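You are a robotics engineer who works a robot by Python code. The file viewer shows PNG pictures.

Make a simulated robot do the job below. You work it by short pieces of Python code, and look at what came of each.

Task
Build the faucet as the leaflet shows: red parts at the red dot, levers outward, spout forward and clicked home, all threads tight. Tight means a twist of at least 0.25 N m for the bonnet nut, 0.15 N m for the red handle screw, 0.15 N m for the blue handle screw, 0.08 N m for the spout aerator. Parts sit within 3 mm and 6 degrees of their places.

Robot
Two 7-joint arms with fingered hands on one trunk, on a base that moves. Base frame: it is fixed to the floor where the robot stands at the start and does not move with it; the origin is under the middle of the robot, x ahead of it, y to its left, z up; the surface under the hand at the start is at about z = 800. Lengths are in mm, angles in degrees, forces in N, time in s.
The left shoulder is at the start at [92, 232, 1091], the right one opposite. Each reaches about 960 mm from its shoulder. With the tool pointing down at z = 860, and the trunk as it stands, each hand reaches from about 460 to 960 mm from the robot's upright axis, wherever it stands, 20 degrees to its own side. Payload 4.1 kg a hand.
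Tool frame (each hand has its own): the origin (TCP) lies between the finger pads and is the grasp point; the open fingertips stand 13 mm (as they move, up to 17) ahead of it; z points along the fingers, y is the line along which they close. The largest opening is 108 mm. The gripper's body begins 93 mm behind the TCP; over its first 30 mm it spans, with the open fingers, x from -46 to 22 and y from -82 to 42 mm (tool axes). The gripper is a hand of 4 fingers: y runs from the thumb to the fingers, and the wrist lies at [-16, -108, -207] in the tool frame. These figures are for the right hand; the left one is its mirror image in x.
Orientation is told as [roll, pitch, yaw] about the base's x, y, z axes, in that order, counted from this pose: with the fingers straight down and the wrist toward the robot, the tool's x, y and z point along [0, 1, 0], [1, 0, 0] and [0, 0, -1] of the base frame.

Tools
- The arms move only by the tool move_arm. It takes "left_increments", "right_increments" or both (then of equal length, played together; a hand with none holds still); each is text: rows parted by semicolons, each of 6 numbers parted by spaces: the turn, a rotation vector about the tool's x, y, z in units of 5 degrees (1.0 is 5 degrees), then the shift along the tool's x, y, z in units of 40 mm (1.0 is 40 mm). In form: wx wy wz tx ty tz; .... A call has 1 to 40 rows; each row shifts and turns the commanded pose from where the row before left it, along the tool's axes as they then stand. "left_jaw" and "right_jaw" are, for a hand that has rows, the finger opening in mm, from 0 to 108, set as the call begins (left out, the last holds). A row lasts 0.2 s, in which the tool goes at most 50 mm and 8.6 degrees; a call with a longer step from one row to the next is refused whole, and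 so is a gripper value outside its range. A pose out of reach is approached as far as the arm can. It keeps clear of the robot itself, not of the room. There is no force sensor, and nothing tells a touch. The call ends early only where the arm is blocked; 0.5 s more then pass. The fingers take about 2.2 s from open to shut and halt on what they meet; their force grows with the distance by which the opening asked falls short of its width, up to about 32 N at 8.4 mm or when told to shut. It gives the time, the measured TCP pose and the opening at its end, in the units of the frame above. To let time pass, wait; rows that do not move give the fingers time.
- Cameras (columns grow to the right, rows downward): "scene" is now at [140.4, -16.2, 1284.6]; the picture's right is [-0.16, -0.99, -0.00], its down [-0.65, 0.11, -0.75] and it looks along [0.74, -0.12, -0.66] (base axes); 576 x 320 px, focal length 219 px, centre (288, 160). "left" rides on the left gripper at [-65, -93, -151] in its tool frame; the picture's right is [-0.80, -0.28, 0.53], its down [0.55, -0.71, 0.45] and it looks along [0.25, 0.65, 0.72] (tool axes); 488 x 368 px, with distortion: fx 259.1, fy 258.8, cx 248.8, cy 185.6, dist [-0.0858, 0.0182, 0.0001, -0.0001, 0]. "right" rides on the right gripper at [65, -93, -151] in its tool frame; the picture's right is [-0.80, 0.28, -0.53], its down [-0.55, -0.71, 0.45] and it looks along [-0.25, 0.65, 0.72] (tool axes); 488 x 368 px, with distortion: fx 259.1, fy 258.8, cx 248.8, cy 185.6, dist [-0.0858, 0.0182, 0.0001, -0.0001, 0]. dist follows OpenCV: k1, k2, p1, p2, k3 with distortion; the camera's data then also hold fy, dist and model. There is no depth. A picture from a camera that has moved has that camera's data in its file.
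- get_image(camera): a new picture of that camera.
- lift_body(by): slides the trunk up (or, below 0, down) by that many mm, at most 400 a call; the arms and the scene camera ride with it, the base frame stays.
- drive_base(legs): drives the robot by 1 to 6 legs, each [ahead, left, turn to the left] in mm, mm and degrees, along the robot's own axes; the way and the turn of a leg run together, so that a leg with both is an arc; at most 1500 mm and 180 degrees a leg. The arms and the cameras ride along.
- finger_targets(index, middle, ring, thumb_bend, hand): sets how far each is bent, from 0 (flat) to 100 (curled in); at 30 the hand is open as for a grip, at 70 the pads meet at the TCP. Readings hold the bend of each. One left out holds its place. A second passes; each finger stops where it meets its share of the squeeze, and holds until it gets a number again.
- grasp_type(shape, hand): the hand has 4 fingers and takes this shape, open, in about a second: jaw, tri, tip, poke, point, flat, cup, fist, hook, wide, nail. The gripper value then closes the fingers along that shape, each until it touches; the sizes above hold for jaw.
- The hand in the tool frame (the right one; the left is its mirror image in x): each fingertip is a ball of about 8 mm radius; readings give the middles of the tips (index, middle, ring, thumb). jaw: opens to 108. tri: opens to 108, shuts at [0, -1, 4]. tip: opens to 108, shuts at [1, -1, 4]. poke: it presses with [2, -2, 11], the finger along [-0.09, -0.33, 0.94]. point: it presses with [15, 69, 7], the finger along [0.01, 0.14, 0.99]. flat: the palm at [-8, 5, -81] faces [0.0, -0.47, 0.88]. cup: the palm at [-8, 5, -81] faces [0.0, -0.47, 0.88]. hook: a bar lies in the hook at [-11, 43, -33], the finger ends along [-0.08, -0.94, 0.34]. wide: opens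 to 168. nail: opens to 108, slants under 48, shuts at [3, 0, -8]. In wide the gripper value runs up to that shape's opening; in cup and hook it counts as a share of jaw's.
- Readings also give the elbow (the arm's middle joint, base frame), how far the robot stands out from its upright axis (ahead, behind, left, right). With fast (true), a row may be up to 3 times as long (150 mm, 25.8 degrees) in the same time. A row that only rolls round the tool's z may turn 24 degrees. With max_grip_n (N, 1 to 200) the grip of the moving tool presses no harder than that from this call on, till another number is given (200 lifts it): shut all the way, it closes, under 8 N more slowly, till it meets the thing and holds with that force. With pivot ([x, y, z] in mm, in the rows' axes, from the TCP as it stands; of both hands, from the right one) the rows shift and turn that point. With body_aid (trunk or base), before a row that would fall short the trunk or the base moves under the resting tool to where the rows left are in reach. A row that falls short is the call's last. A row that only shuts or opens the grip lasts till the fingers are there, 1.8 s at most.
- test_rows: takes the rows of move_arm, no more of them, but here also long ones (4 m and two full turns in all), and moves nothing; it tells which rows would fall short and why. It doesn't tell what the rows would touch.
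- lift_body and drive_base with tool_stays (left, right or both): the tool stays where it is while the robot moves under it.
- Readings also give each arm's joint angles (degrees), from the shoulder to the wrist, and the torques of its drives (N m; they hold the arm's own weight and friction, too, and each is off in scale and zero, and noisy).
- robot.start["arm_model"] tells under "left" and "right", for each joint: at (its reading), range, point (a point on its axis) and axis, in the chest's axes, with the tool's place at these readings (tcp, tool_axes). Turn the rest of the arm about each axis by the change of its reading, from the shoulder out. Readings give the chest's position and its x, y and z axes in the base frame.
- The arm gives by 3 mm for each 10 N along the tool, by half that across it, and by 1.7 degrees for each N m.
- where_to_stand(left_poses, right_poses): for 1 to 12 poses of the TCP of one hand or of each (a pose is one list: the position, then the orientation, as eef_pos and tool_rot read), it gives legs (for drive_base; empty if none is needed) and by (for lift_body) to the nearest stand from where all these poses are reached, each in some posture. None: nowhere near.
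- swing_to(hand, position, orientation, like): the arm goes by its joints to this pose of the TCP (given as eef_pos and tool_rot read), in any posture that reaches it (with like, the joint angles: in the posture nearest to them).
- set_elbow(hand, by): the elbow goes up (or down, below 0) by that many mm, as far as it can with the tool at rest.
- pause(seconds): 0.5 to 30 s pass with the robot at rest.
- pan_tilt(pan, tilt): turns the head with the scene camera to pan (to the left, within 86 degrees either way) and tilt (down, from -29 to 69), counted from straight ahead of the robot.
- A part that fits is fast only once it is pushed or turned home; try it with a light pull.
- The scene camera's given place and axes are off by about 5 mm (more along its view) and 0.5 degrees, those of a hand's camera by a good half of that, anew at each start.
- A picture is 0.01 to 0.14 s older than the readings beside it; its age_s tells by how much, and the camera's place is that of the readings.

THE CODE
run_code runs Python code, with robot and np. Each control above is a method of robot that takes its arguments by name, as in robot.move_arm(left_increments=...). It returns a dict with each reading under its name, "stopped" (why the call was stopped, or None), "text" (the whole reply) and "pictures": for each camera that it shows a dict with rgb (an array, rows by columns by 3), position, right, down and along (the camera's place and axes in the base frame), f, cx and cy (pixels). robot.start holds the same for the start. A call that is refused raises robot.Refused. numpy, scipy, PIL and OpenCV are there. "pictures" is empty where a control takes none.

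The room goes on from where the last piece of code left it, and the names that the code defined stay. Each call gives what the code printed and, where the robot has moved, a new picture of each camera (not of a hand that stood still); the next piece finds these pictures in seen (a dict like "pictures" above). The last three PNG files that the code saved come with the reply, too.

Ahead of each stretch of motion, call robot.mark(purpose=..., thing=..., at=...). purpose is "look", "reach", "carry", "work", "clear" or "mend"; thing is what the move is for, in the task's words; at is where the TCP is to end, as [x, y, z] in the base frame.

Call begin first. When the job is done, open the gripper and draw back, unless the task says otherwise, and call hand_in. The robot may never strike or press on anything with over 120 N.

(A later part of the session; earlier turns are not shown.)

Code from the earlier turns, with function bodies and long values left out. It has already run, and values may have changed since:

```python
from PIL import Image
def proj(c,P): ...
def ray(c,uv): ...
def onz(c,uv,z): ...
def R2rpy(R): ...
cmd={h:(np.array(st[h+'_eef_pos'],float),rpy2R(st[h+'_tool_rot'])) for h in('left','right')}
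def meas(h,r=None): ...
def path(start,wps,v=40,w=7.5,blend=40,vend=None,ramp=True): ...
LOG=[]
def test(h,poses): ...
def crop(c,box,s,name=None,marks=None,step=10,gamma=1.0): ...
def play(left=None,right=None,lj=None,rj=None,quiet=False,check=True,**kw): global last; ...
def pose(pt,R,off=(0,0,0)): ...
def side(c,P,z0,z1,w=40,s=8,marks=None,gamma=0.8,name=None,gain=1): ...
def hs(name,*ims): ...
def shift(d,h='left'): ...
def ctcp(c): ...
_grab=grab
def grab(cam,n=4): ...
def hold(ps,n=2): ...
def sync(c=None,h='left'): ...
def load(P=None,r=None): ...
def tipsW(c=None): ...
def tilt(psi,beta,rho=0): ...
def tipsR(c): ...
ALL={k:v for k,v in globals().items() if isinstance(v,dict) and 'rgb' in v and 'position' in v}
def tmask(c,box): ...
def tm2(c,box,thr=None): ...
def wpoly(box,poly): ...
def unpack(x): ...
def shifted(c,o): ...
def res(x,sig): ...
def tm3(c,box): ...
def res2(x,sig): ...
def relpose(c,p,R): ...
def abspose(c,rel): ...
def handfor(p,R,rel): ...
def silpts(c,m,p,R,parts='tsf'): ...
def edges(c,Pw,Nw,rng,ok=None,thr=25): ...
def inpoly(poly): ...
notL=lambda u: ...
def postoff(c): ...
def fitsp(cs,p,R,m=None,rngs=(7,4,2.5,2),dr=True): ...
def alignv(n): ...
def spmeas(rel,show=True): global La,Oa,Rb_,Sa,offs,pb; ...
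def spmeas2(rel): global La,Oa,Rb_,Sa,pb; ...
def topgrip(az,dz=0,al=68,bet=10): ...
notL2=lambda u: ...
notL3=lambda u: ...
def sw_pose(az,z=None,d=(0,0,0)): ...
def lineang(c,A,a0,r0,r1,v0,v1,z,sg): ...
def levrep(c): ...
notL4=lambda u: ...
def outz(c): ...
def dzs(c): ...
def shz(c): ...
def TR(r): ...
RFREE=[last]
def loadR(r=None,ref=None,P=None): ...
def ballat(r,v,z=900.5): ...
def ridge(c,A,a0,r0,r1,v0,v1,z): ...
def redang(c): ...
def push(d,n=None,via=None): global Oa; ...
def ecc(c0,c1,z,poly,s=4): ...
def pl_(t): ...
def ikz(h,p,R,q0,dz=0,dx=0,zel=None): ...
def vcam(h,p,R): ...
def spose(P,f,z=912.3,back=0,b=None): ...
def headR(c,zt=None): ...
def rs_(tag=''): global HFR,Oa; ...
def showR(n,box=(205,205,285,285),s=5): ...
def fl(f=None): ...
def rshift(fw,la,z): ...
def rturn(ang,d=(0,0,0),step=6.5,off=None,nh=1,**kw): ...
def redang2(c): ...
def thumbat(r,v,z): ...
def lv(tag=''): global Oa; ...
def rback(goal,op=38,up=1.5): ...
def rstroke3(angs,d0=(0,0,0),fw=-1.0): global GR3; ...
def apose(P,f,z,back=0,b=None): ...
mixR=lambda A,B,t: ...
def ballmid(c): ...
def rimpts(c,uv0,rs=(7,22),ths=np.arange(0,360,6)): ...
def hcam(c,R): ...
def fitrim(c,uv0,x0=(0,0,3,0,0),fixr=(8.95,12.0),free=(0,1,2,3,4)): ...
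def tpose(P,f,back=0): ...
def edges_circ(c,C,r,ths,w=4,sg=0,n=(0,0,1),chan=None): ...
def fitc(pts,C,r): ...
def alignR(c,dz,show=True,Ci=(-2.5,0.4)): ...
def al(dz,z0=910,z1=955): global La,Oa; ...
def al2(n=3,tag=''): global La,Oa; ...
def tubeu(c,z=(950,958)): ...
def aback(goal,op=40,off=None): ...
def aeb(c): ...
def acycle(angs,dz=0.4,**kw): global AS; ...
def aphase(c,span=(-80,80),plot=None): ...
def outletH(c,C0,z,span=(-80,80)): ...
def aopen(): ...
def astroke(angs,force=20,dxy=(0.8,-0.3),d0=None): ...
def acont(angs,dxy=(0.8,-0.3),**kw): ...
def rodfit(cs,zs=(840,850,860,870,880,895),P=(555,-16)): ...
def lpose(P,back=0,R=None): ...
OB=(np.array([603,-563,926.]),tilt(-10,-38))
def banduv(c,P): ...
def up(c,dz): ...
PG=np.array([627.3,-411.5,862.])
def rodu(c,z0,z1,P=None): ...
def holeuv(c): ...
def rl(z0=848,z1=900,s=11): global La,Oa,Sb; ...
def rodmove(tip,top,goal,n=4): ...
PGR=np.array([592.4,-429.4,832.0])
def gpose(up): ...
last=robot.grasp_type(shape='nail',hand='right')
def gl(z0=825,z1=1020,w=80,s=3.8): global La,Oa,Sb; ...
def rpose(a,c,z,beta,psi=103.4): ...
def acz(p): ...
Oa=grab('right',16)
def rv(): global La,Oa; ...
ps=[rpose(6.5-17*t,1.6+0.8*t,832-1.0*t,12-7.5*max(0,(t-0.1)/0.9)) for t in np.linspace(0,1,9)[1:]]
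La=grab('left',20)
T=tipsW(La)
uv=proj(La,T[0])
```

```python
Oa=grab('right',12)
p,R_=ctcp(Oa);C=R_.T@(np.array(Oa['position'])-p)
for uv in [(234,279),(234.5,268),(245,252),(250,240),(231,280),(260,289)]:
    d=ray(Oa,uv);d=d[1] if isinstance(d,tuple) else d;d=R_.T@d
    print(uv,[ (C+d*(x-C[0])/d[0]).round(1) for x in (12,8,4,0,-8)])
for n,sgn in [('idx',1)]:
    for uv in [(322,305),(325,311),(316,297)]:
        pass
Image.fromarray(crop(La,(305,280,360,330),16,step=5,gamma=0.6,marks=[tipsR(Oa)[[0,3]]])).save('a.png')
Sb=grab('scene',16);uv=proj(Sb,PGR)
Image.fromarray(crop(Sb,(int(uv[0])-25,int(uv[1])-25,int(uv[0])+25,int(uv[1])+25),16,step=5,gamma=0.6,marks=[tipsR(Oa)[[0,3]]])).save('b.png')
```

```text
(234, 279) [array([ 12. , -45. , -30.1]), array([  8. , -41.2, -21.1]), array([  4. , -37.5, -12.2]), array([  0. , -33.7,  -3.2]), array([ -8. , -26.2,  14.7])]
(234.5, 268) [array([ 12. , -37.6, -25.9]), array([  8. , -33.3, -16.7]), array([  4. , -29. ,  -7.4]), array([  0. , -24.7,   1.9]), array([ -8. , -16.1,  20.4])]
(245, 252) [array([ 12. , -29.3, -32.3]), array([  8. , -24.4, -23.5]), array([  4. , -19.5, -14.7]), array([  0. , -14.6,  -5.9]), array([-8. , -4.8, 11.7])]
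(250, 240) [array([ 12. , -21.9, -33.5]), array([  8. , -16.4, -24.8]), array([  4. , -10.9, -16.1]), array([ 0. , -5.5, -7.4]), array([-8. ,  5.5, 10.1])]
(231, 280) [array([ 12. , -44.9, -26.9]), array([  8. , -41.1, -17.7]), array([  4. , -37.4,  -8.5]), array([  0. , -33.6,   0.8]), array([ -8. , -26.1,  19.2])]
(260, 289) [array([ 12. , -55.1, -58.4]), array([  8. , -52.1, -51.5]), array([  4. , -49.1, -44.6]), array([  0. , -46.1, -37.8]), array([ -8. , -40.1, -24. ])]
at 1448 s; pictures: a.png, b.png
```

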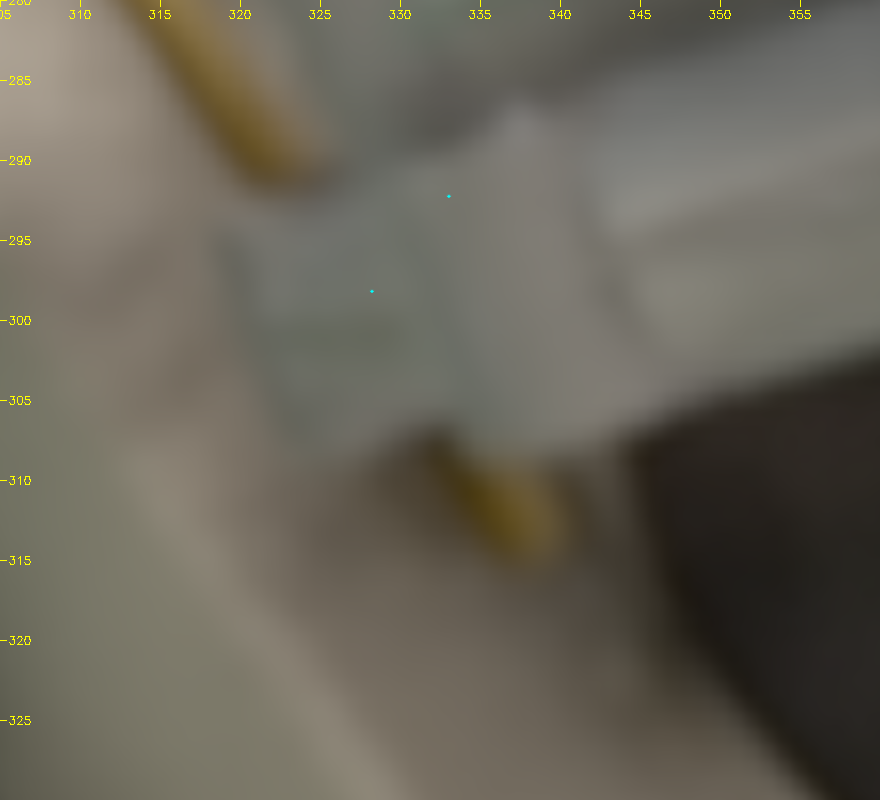

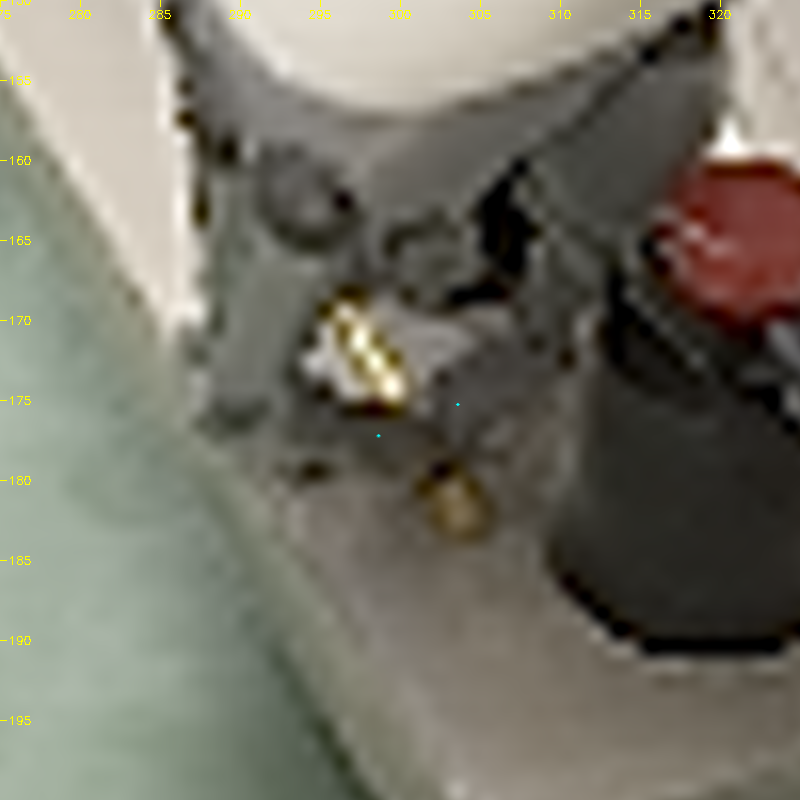

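```python
robot.mark(purpose="mend", thing="lift rod", at=list(rpose(-13,4,833,2)[0].round()))
ps=[rpose(-10.5,2.4+0.6*t,831-0.6*t,4.5-3*t) for t in np.linspace(0,1,4)[1:]]
r=play(right=hold(ps,2))
print(last['right_fingertips'],acz(meas('right')[0]))
rv();Image.fromarray(side(La,PGR,825,1020,80,3.8,[],0.7)).save('b.png')
```

```text
right t 1449.8 pos [ 577.6 -429.7  833.4] rot [-3.1, -0.2, 103.3] err [-3.89 -0.78  3.  ] [ 0.56 -1.51 -0.1 ] open 0.1 q [ 55  51 -42 110 100 -78 -42] 
[[3.4, 8.0, -8.1], [-9.2, -3.0, -62.6], [-26.8, -6.6, -68.7], [1.9, -8.3, -8.3]] [-14.5   3.1 833.4]
tips [array([-18.2,  12.1, 842.2]), array([-16.7,  -4.2, 842.4])] gap 16.4 load [ 2.8  0.1 -5.   0.1  0.2 -0.2]
at 1450 s; pictures: scene, a.png, b.png
```

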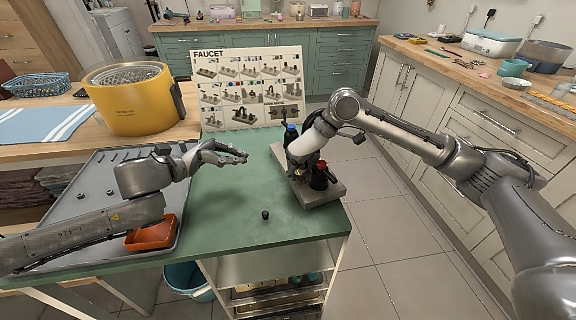

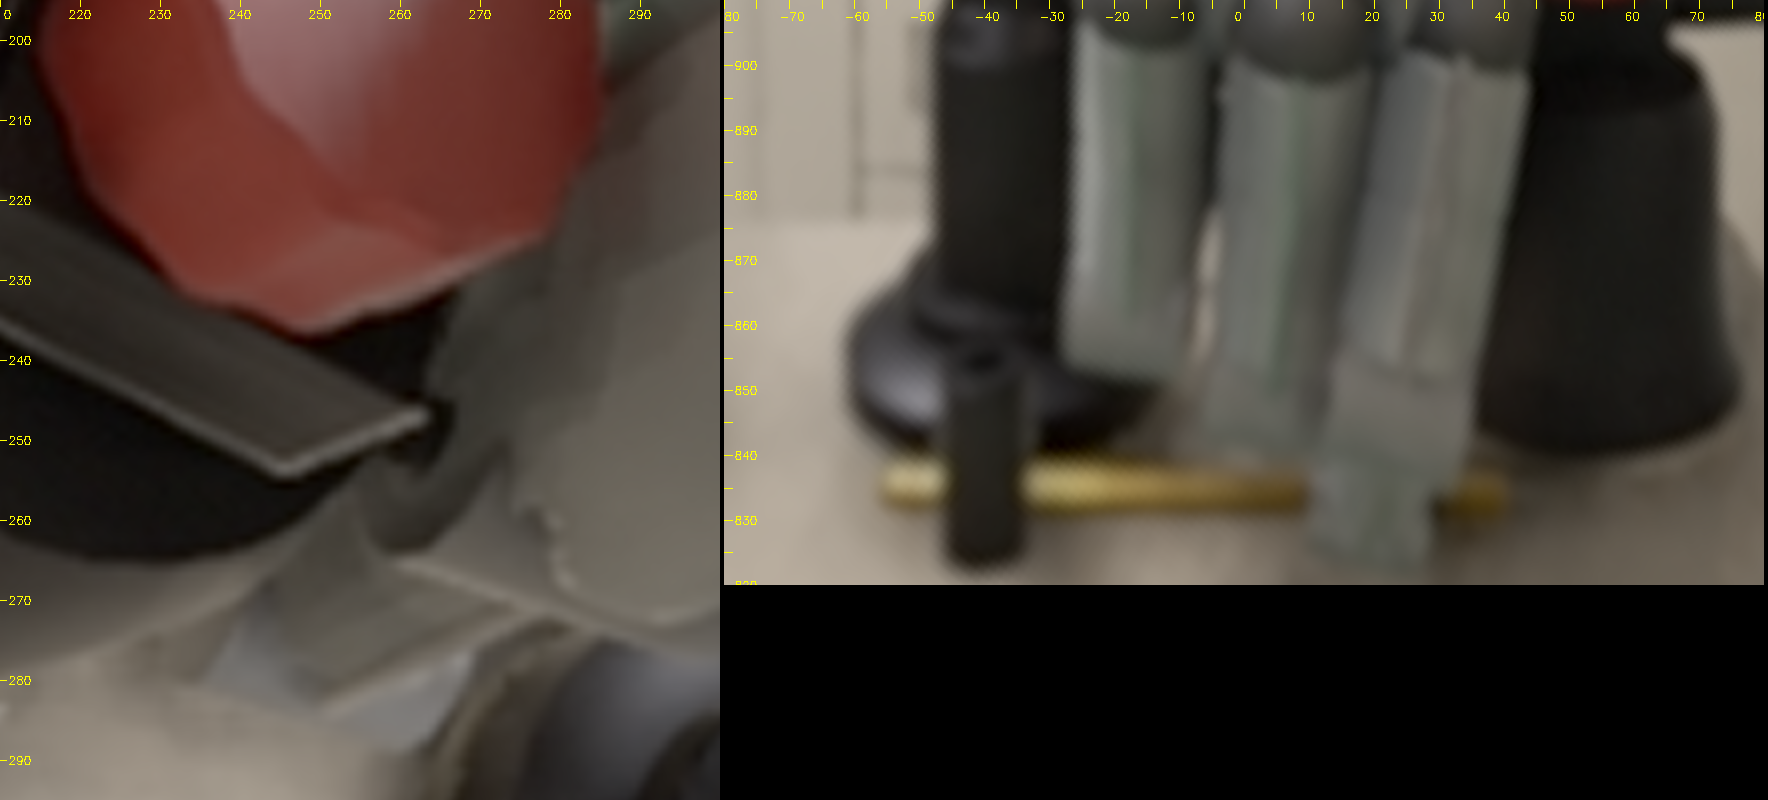

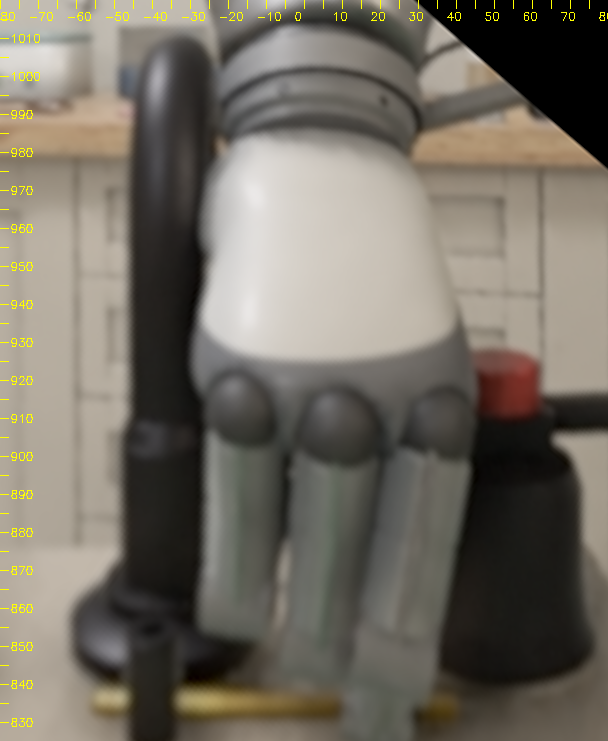

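```python
robot.mark(purpose="mend", thing="lift rod", at=list(rpose(-14,4,833,3)[0].round()))
r=play(right=[rpose(-11.5,3.4,830.4,2.8)]*6,rj=0,max_grip_n=14)
print(last['right_fingertips'],acz(meas('right')[0]),last['right_bend'])
rv()
```

```text
right t 1451.5 pos [ 577.4 -429.4  833.3] rot [-3.4, -0.4, 103.5] err [-3.03 -0.64  2.9 ] [ 0.53 -0.49  0.1 ] open 0.1 q [ 55  51 -41 110 100 -78 -42] 
[[6.3, 7.0, -7.2], [-9.3, -2.2, -63.1], [-26.9, -5.4, -71.6], [1.9, -8.3, -8.3]] [-14.6   3.5 833.3] [74.0, 100.0, 100.0, 26.0]
tips [array([-20.8,  10.9, 840.6]), array([-16.5,  -4.4, 841.8])] gap 16.0 load [-0.1  0.8 -6.1 -0.   0.1  0. ]
at 1451 s; pictures: scene, a.png
```

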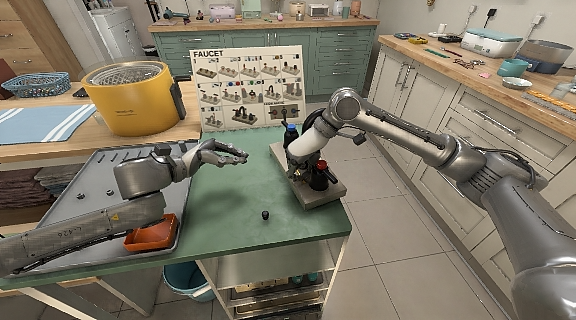

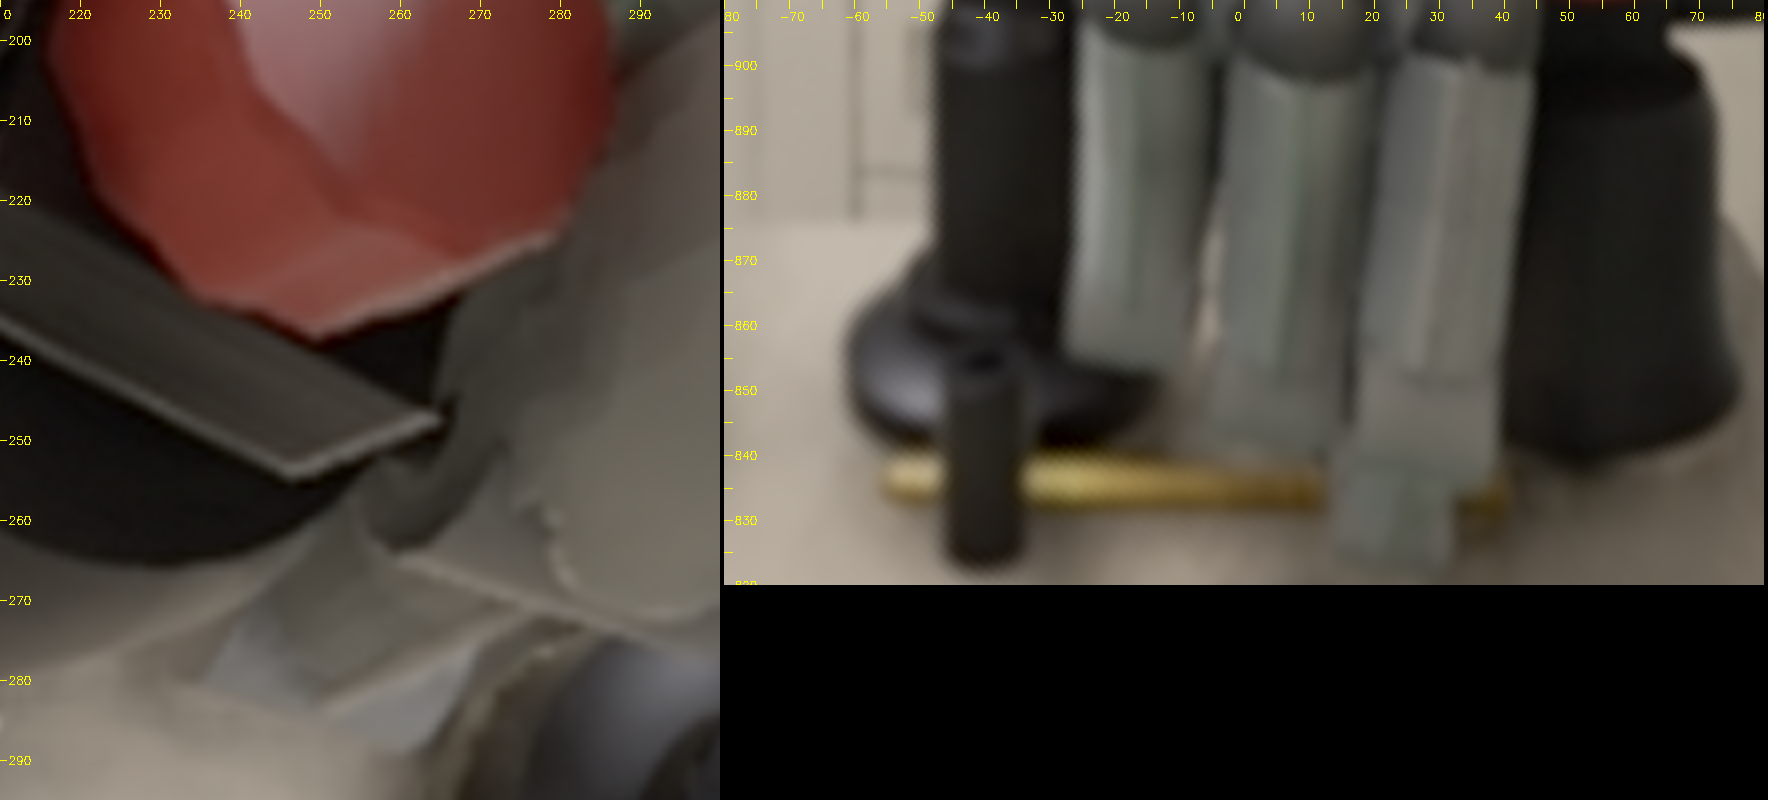

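```python
robot.mark(purpose="mend", thing="lift rod", at=list(rpose(-13,4,843,4)[0].round()))
r=play(right=[rpose(-11.5,3.4,830.4,2.8)]*2+[rpose(-11.3,3.4,z,b) for z,b in ((833,3),(837,3.3),(842,3.6))],rj=0,max_grip_n=5)
print(last['right_fingertips'],acz(meas('right')[0]),last['right_bend'])
Image.fromarray(side(r['pictures'].get('left') or _grab('left',1),PGR,820,910,80,6.5,[],0.7)).save('a.png')
```

```text
right t 1453.0 pos [ 577.7 -428.3  842.3] rot [-3.9, -0.2, 103.5] err [-2.92  0.41  0.3 ] [ 0.26 -0.25  0.1 ] open 0.1 q [ 55  51 -41 111 100 -78 -41] 
[[2.5, 9.0, -7.0], [-9.0, -3.0, -62.8], [-26.8, -5.0, -70.9], [2.0, -7.0, -8.9]] [-14.    4.5 842.3] [73.0, 100.0, 100.0, 28.0]
at 1453 s; pictures: scene, right, a.png
```

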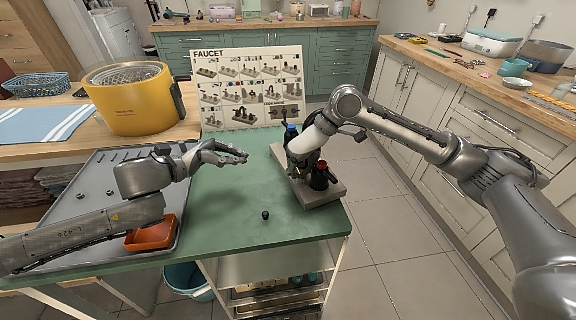

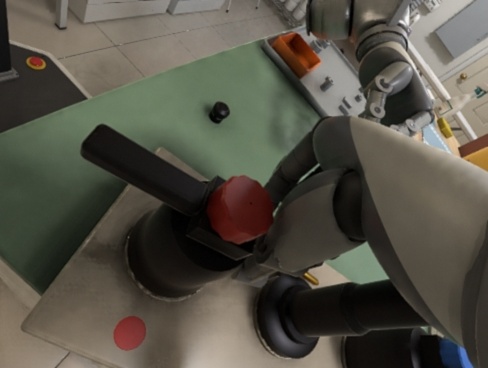

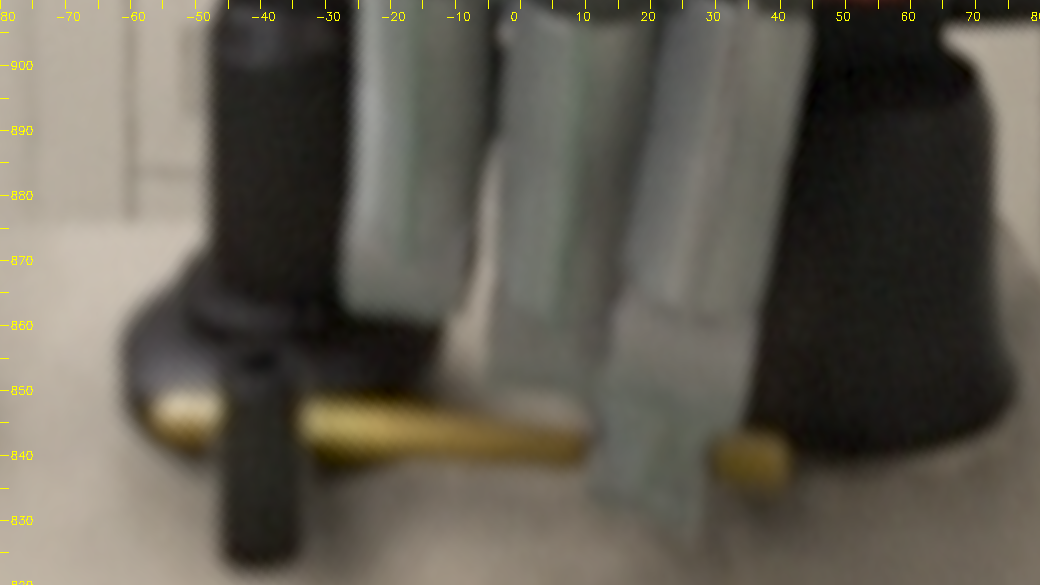

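```python
PT=np.array([548.,-290.,803.3])
RP=tilt(103.4,0)
wr=[rpose(-13,3.4,882,5),(rpose(-22,70,884,3)[0],tilt(103.4,3)),(PT+[0,0,45],RP),(PT+[0,0,8],RP)]
up_=[rpose(-11.3-1.7*t,3.4,842+t*32,3.6+1.4*min(1,2*t)) for t in (0.15,0.4,0.7,1.0)]
PRs=up_+path(up_[-1],wr,v=22,w=3,blend=25)
LW=(np.array([562.,-120,935]),tilt(-76.6,0))
PLs=path(cmd['left'],[(np.array([590.,-185,930]),mixR(cmd['left'][1],LW[1],0.3)),LW],v=40,w=7.5)
print(len(PRs),len(PLs))
print(ikz('right',PT,RP,last['right_joint angles']),ikz('left',*LW,last['left_joint angles']),ikz('left',PT,LW[1],last['left_joint angles']))
for i in range(len(PRs)): print(i,PRs[i][0].round(),PLs[min(i,len(PLs)-1)][0].round())
test('right',PRs);_=test('left',PLs)
```

```text
15 15
(array([ 59.58,  35.34, -51.21, 108.68,  89.35, -73.68, -27.81]), array([ 418., -683.,  943.]), np.float64(0.0), 35) (array([ 92.77,  75.84, -95.42, 101.11, -47.6 ,  47.75, 129.64]), array([ 320.,  223., 1188.]), np.float64(0.0), 42) (array([ 106.7 ,   46.1 , -129.39,  106.67,  -15.89,    8.09,  112.15]), array([ 430.,   60., 1219.]), np.float64(0.0), 18)
0 [ 580. -429.  847.] [ 605. -265.  904.]
1 [ 580. -429.  855.] [ 602. -250.  909.]
2 [ 579. -429.  864.] [ 598. -227.  916.]
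3 [ 579. -429.  874.] [ 594. -205.  924.]
4 [ 579. -428.  881.] [ 590. -187.  929.]
5 [ 574. -416.  882.] [ 587. -177.  931.]
6 [ 566. -396.  883.] [ 584. -170.  931.]
7 [ 559. -375.  883.] [ 580. -163.  932.]
8 [ 554. -355.  878.] [ 577. -156.  932.]
9 [ 552. -336.  870.] [ 574. -149.  933.]
10 [ 550. -316.  860.] [ 571. -141.  933.]
11 [ 549. -298.  850.] [ 568. -134.  934.]
12 [ 548. -290.  833.] [ 565. -127.  934.]
13 [ 548. -290.  819.] [ 563. -122.  935.]
14 [ 548. -290.  811.] [ 562. -120.  935.]
every row is in reach
right fingertips at the last pose, as now bent (base frame): [[541.0, -282.0, 819.0], [555.0, -291.0, 874.0], [573.0, -289.0, 882.0], [545.0, -297.0, 821.0]]
every row is in reach
left fingertips at the last pose, as now bent (base frame): [[557.0, -125.0, 930.0], [575.0, -119.0, 932.0], [591.0, -109.0, 1005.0], [562.0, -114.0, 932.0]]
at 1453 s; pictures: scene
```

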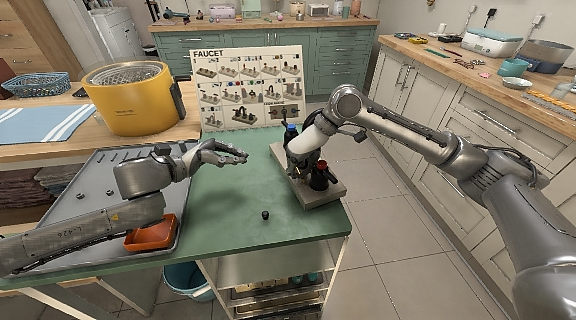

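```python
robot.mark(purpose="mend", thing="lift rod", at=[548,-290,811])
r=play(left=PLs,right=PRs)
print(last['right_fingertips'],loadR().round(1))
```

```text
left t 1457.2 pos [ 566.1 -117.7  935.5] rot [-0.2, -0.3, -76.7] err [4.1 2.3 0.5] [-0.34  0.13 -0.1 ] open 0.0 q [ 114   73 -128  105  -25   36  111] 
right t 1457.2 pos [ 545.7 -290.7  812.8] rot [-0.1, -0.1, 103.8] err [-2.3 -0.7  1.5] [ 0.12 -0.07  0.4 ] open 0.1 q [ 60  36 -50 110  90 -74 -27] 
[[2.5, 9.0, -7.0], [-8.8, -2.4, -57.3], [-27.1, -5.8, -67.4], [2.0, -7.0, -8.9]] [-0.1 -2.   1.5  0.2  0.1 -0. ]
at 1457 s; pictures: scene, right, left
```

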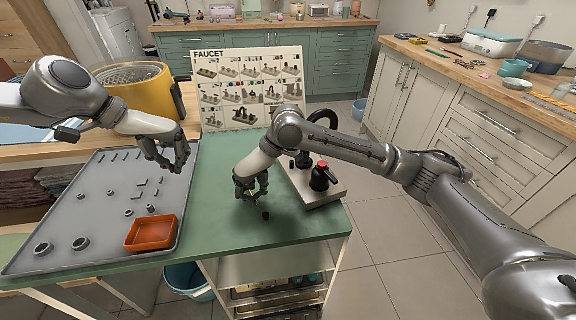

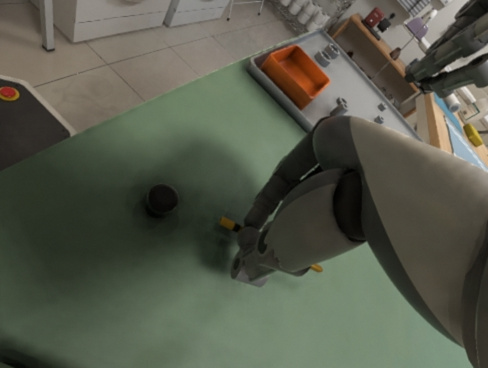

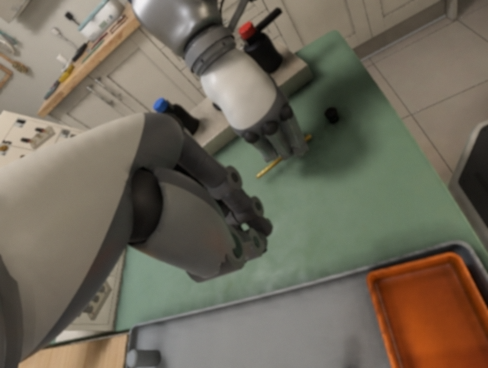

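```python
RFREE.append(last)
robot.mark(purpose="mend", thing="lift rod", at=[546,-290,803])
r=play(right=[shift([0,0,-d],'right') for d in (4,7.5,9.6,9.6)])
print(last['right_fingertips'],loadR().round(1))
```

```text
right t 1458.5 pos [ 545.9 -289.9  803.5] rot [-0.1, -0.1, 103.8] err [-2.1  0.1  1.8] [ 0.12 -0.07  0.4 ] open 0.1 q [ 59  36 -51 110  89 -74 -27] 
[[2.5, 9.0, -7.0], [-8.8, -2.4, -57.3], [-27.1, -5.8, -67.4], [2.0, -7.0, -8.9]] [-0.3  0.5  0.3 -0.1 -0.1  0. ]
at 1459 s; pictures: scene, right
```

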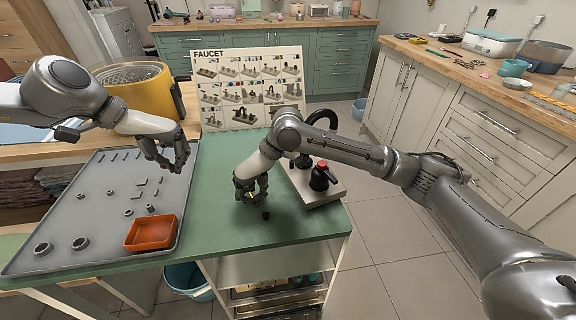

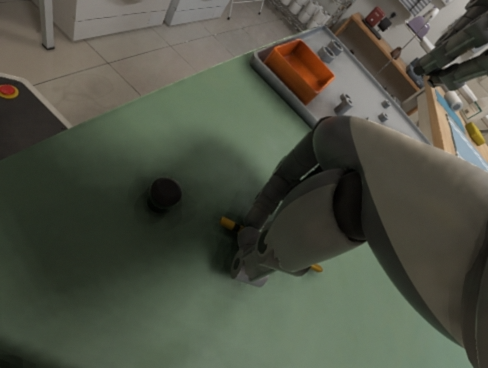

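```python
r=play(right=[shift([0,0,-1.3],'right')]*2)
print(loadR().round(1))
robot.mark(purpose="clear", thing="lift rod", at=[546,-290,803])
r=play(right=[cmd['right']]*4,rj=14)
print(last['right_fingertips'],loadR().round(1))
```

```text
right t 1459.4 pos [ 547.  -288.6  802.4] rot [-0.1, -0.1, 103.8] err [-1.   1.4  2. ] [ 0.12 -0.07  0.4 ] open 0.1 q [ 59  35 -51 110  89 -74 -28] 
[ 0.2  0.3 -0.8 -0.  -0.   0.1]
right t 1461.5 pos [ 547.  -288.7  802.5] rot [-0.1, -0.1, 103.8] err [-1.   1.3  2.1] [ 0.12 -0.07  0.4 ] open 12.8 q [ 59  35 -51 110  89 -74 -28] 
[[1.7, 15.1, -7.1], [-8.8, -4.8, -52.4], [-26.2, -8.6, -59.3], [0.7, -14.9, -8.1]] [ 0.1  0.6 -0.6 -0.1 -0.   0.1]
at 1462 s; pictures: scene, right
```

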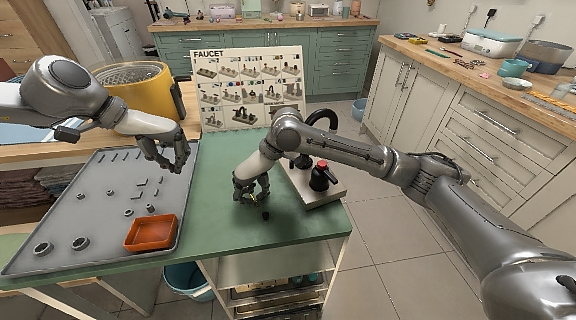

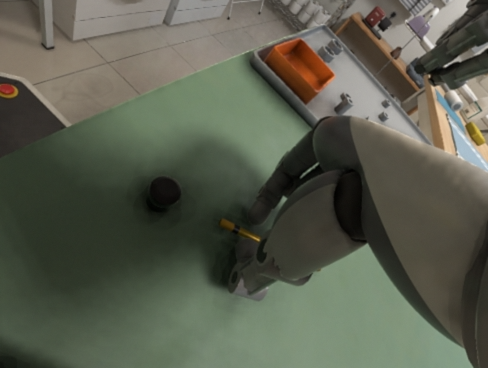

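```python
print(OB[0],R2rpy(OB[1]),PG)
Oa=grab('right',10);La=grab('left',10)
hs('a.png',crop(Oa,(200,190,340,300),6,step=10,gamma=0.6),crop(La,(240,110,340,200),7,step=10,gamma=0.6))
```

```text
[ 603. -563.  926.] [ 38.   0. -10.] [ 627.3 -411.5  862. ]
at 1462 s; pictures: a.png
```

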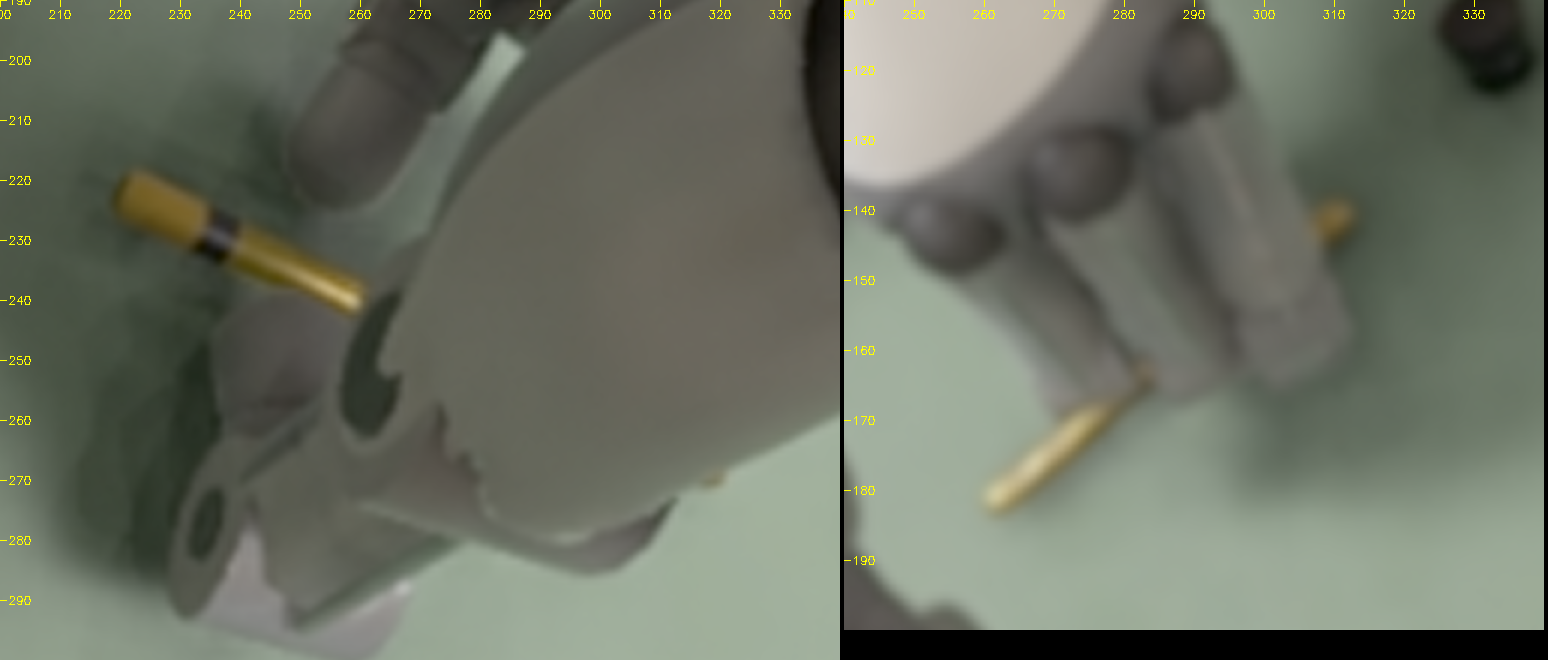

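```python
A_=onz(La,(312,140),805.5);B_=onz(La,(260.5,182),805.5);print(A_.round(1),B_.round(1),np.linalg.norm(A_-B_),np.degrees(np.arctan2(*(B_-A_)[1::-1])))
print([onz(Oa,u,805).round(1) for u in [(220,221),(236,229),(259,240)]])
# obstacle model
ex=np.array([np.cos(np.radians(14)),np.sin(np.radians(14)),0]);ef=np.array([ex[1],-ex[0],0])
S0=np.array([640,-449,0.]);obs=[]
for z in range(835,955,5):obs.append((*(S0+[0,0,z]),13 if z<905 else 11))
for a in np.radians(np.arange(0,181,6)):obs.append((*(S0+ef*46*(1-np.cos(a))+[0,0,953+46*np.sin(a)]),11))
for z in range(930,955,5):obs.append((*(S0+ef*92+[0,0,z]),12))
for c_,sg in(((547,-473,0),-1),((732,-424,0),1)):
    for z,r_ in((840,29),(855,26),(870,22),(885,21),(897,17),(907,13)):obs.append((*(np.array(c_)+[0,0,z]),r_))
    for d in range(10,75,5):obs.append((*(np.array(c_)+sg*ex*d+[0,0,900]),7))
for z in range(835,858,4):obs.append((627.5,-411.5,z,6.5))
OBS=np.array(obs,float)
def handpts(h):
    s=1 if h=='right' else -1;P=[]
    for x,y,z,r_ in[(2,8,-8,8),(2,-8,-8,8),(2,30,-15,10),(0,-33,-17,10),(6,42,-30,10),(-12,42,-35,10),(-29,40,-38,10),(12,32,-78,13),(-10,32,-78,13),(-32,30,-80,13),(-28,0,-65,9),(0,-45,-45,13),(0,-45,-75,18),(0,-50,-105,24),(-20,0,-105,26),(-5,5,-105,26),(-26,-45,-135,26),(-10,-40,-135,30),(-16,-75,-170,34),(-16,-108,-207,45),(65,-93,-151,22),(35,-95,-165,10)]:P.append((s*x,y,z,r_))
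    return np.array(P,float)
def clear(h,ps,q0=None):
    H=handpts(h);o=[]
    for p,R_ in ps:
        W=p+H[:,:3]@R_.T;D=np.linalg.norm(W[:,None]-OBS[None,:,:3],axis=2)-H[:,3:4]-OBS[None,:,3];i,j=np.unravel_index(D.argmin(),D.shape);o.append((int(D.min()),int(i)))
    return o
print(clear('right',[rpose(-14.5,3,833.4,3.1),OB]))
R1=cmd['right'][1]
wr=[(np.array([546.,-290,850]),R1),(np.array([515.,-400,965]),mixR(R1,OB[1],0.3)),(np.array([520.,-520,965]),mixR(R1,OB[1],0.72)),OB]
PRs=path(cmd['right'],wr,v=40,w=7.5,blend=45)
print(len(PRs),clear('right',PRs));_=test('right',PRs)
```

```text
[ 522.8 -295.4  805.5] [ 611.7 -263.7  805.5] 94.35970080785934 19.653910406591297
[array([ 524.2, -295. ,  805. ]), array([ 536.6, -290.6,  805. ]), array([ 555.3, -283.5,  805. ])]
[(1, 3), (26, 2)]
19 [(38, 19), (51, 19), (60, 19), (71, 11), (61, 11), (60, 3), (61, 3), (61, 3), (58, 1), (53, 1), (50, 0), (51, 0), (56, 0), (59, 0), (52, 4), (37, 4), (27, 4), (26, 4), (26, 2)]
every row is in reach
right fingertips at the last pose, as now bent (base frame): [[616.0, -568.0, 934.0], [591.0, -601.0, 962.0], [584.0, -619.0, 957.0], [586.0, -565.0, 934.0]]
at 1462 s; pictures: scene
```

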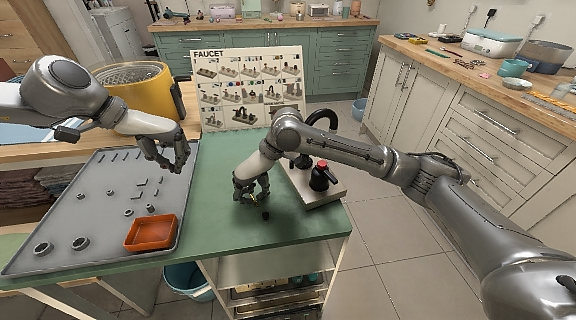

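```python
e2=(B_-A_)/np.linalg.norm(B_-A_);n2=np.array([-e2[1],e2[0],0]);GP=A_+28*e2;GP[2]=803.5
RLn=tilt(-67,0);OFL=np.array([-2.3,0.5,0])
robot.mark(purpose="reach", thing="lift rod", at=list((GP+[0,0,22]).round()))
r=robot.grasp_type(shape='nail',hand='left');last=r
sync(La)
PLs=path(cmd['left'],[pose(GP+[0,12,75],RLn,OFL),pose(GP+[0,0,22],RLn,OFL)],v=17,w=5,blend=45)
PLs=[cmd['left']]*(19-len(PLs))+PLs
print(len(PLs),min(c for c,_ in clear('left',PLs)))
r=play(left=PLs,right=PRs,lj=16)
print(last['left_fingertips'],load().round(1))
La=grab('left',10)
T=tipsW(La)[[0,3]];Tp=T.copy();Tp[:,2]=805.5
Image.fromarray(crop(La,(150,150,350,330),5,step=10,gamma=0.7,marks=[T,(Tp,(255,0,0))])).save('a.png')
```

```text
19 88
left t 1467.5 pos [ 550.1 -288.1  825.6] rot [-0.2, -0.1, -67.2] err [-1.04 -3.47  0.1 ] [-0.17  0.15 -0.2 ] open 15.5 q [ 112   47 -132  109  -25    4  131] 
right t 1467.5 pos [ 601.4 -563.5  925.5] rot [38.2, 0.0, -9.3] err [-1.6 -0.5 -0.5] [ 0.2  -0.03  0.7 ] open 12.8 q [ 28  72 -22 130  60 -58  82] 
[[-2.0, 16.1, -7.7], [10.2, -3.8, -51.1], [27.5, -7.3, -59.7], [-1.8, -16.8, -9.1]] [-0.2 -0.1  1.1 -0.   0.1 -0.1]
at 1467 s; pictures: scene, right, left, a.png
```

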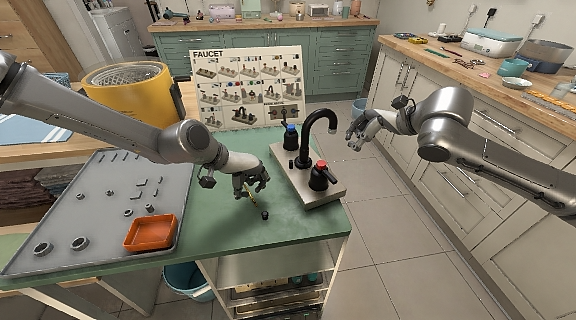

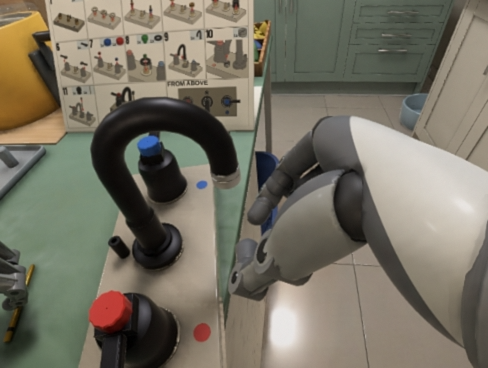

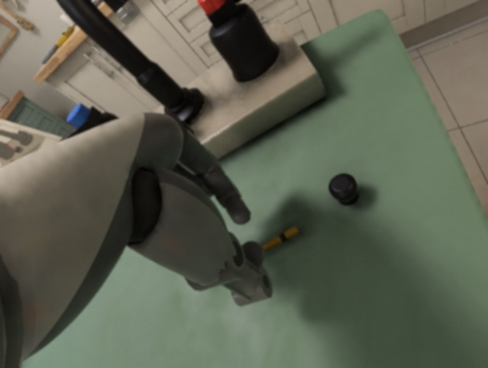

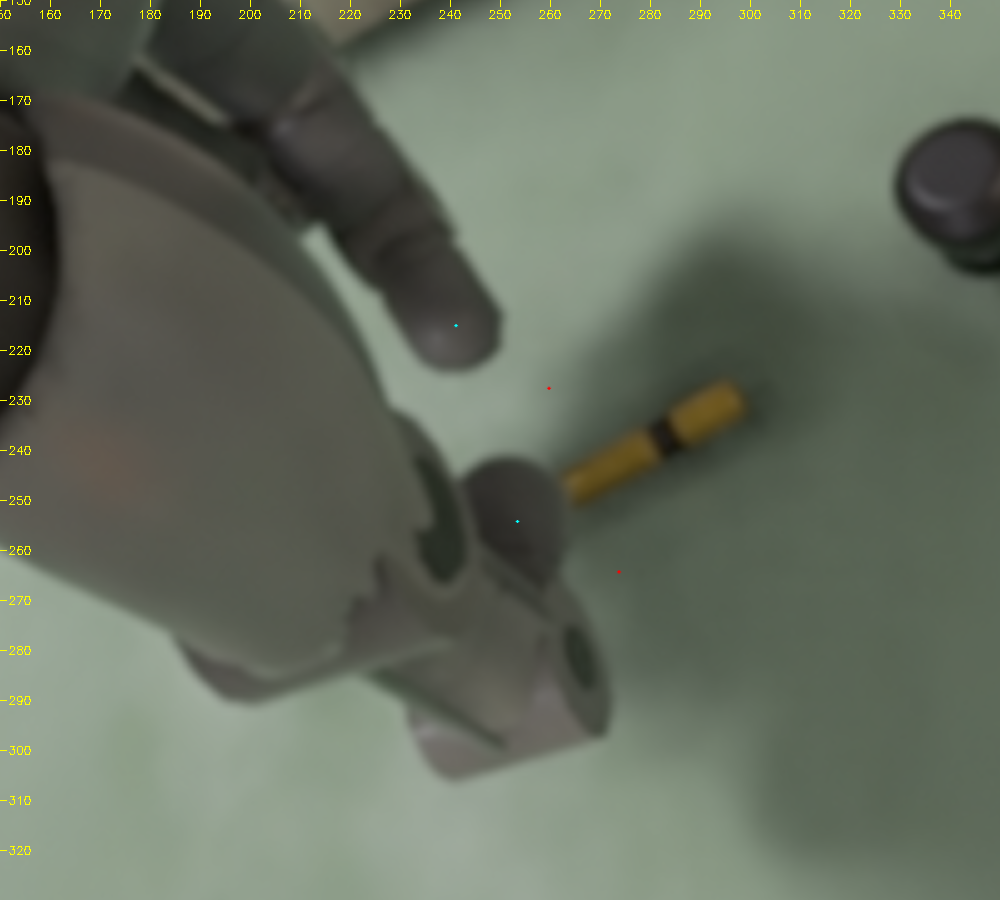

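```python
a_=onz(La,(298,229.5),805.5);b_=onz(La,(264,248),805.5);mid=T.mean(0)
print(a_.round(1),b_.round(1),'mid along',((mid-a_)@e2).round(1),'across',((mid-b_)@n2).round(1))
dd=-((mid-b_)@n2)*n2*0.7
robot.mark(purpose="reach", thing="lift rod", at=list(GP.round()))
r=play(left=[shift(dd*k+[0,0,-d]) for k,d in ((0.5,6),(1,13),(1,18.5),(1,21.5),(1,23),(1,23))])
print(last['left_fingertips'],load().round(1))
```

```text
[ 522.4 -295.8  805.5] [ 550.5 -285.5  805.5] mid along 27.3 across -1.2
left t 1468.7 pos [ 550.4 -285.5  802.3] rot [-0.2, -0.1, -67.2] err [-0.46 -1.64 -0.2 ] [-0.17  0.15 -0.2 ] open 15.5 q [ 109   46 -132  108  -26    2  130] 
[[-2.0, 16.1, -7.7], [10.2, -3.8, -51.1], [27.5, -7.3, -59.7], [-1.8, -16.8, -9.1]] [ 1.2 -0.1 -0.3 -0.   0.1 -0.1]
at 1469 s; pictures: scene, left
```

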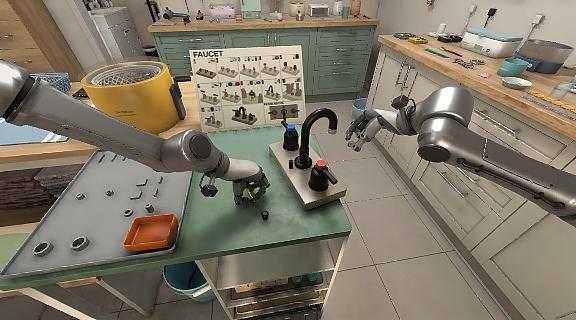

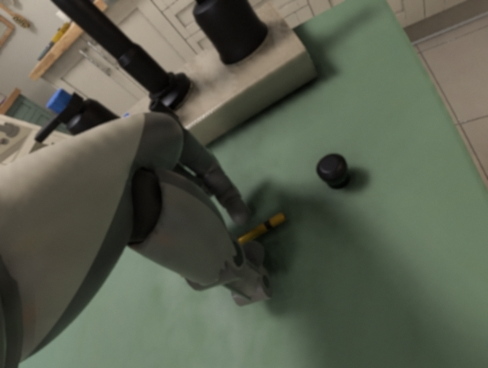

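```python
r=play(left=[shift([0,0,-1.6])]*2)
l=load();print(l.round(1))
if l[2]<-2:
    r=play(left=[cmd['left']]*6,lj=0,max_grip_n=5)
    print(last['left_fingertips'],load().round(1))
```

```text
left t 1469.3 pos [ 550.  -286.4  801.3] rot [-0.2, -0.1, -67.2] err [-0.86 -2.54  0.4 ] [-0.17  0.15 -0.2 ] open 15.5 q [ 109   46 -132  108  -26    2  130] 
[ 0.8 -0.6 -0.3 -0.   0.2 -0.1]
at 1469 s; pictures: scene
```

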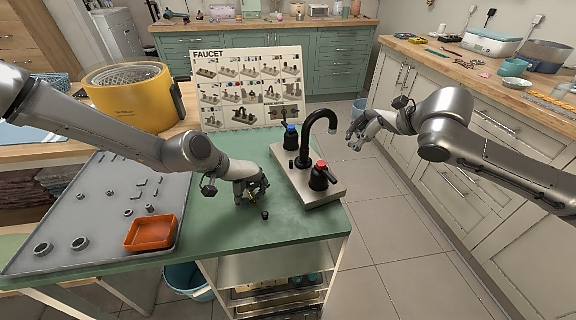

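```python
for k in range(2):
    r=play(left=[shift([0,0,-2.0])]*2)
    l=load();print(l.round(1))
    if l[2]<-2: break
if l[2]<-2:
    r=play(left=[cmd['left']]*6,lj=0,max_grip_n=5)
    print(last['left_fingertips'],load().round(1))
```

```text
left t 1469.9 pos [ 549.9 -286.4  800.1] rot [-0.2, -0.2, -67.2] err [-0.96 -2.54  1.2 ] [-0.26  0.11 -0.2 ] open 15.6 q [ 109   46 -132  108  -26    2  130] 
[-1.5  0.9 -3.9 -0.1 -0.1  0. ]
left t 1471.6 pos [ 549.6 -285.3  801.2] rot [-0.2, -0.2, -67.2] err [-1.26 -1.44  2.3 ] [-0.26  0.11 -0.2 ] open 1.1 q [ 109   46 -132  108  -26    2  130] 
[[-3.5, 9.4, -7.7], [9.6, -3.7, -58.3], [26.3, -7.6, -67.4], [-1.8, -6.6, -8.7]] [-0.7  0.6 -2.9 -0.   0.   0.1]
at 1472 s; pictures: scene, left
```

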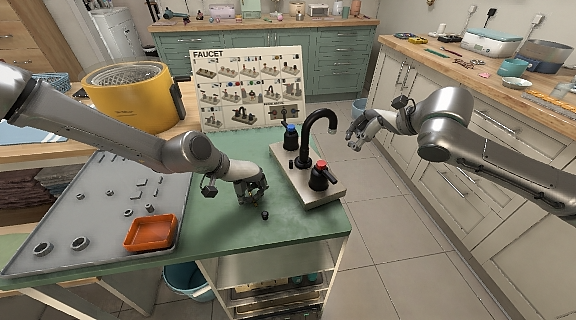

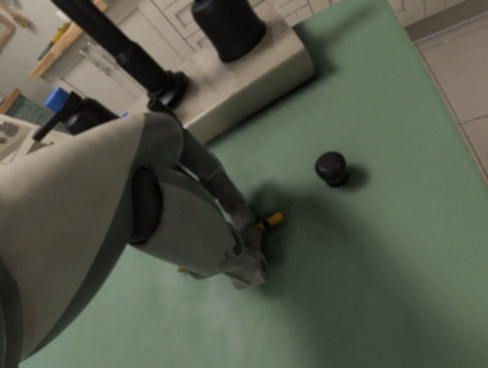

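```python
La0=grab('left',10)
robot.mark(purpose="carry", thing="lift rod", at=[550,-286,822])
r=play(left=[shift([0,0,d]) for d in (3,8,15,23)])
print(last['left_fingertips'],load().round(1))
La=_grab('left',1)
hs('a.png',crop(La0,(170,195,300,295),6,step=10,gamma=0.7),crop(La,(170,195,300,295),6,step=10,gamma=0.7))
```

```text
left t 1472.9 pos [ 551.1 -285.4  821.3] rot [-0.2, -0.1, -67.2] err [ 0.24 -1.54 -0.6 ] [-0.17  0.15 -0.2 ] open 0.2 q [ 111   47 -132  109  -24    4  130] 
[[-3.3, 8.8, -7.8], [8.7, -3.0, -61.8], [26.4, -6.2, -68.8], [-1.8, -6.6, -8.7]] [ 0.2  0.5  0.9 -0.1  0.1 -0.1]
at 1473 s; pictures: scene, left, a.png
```

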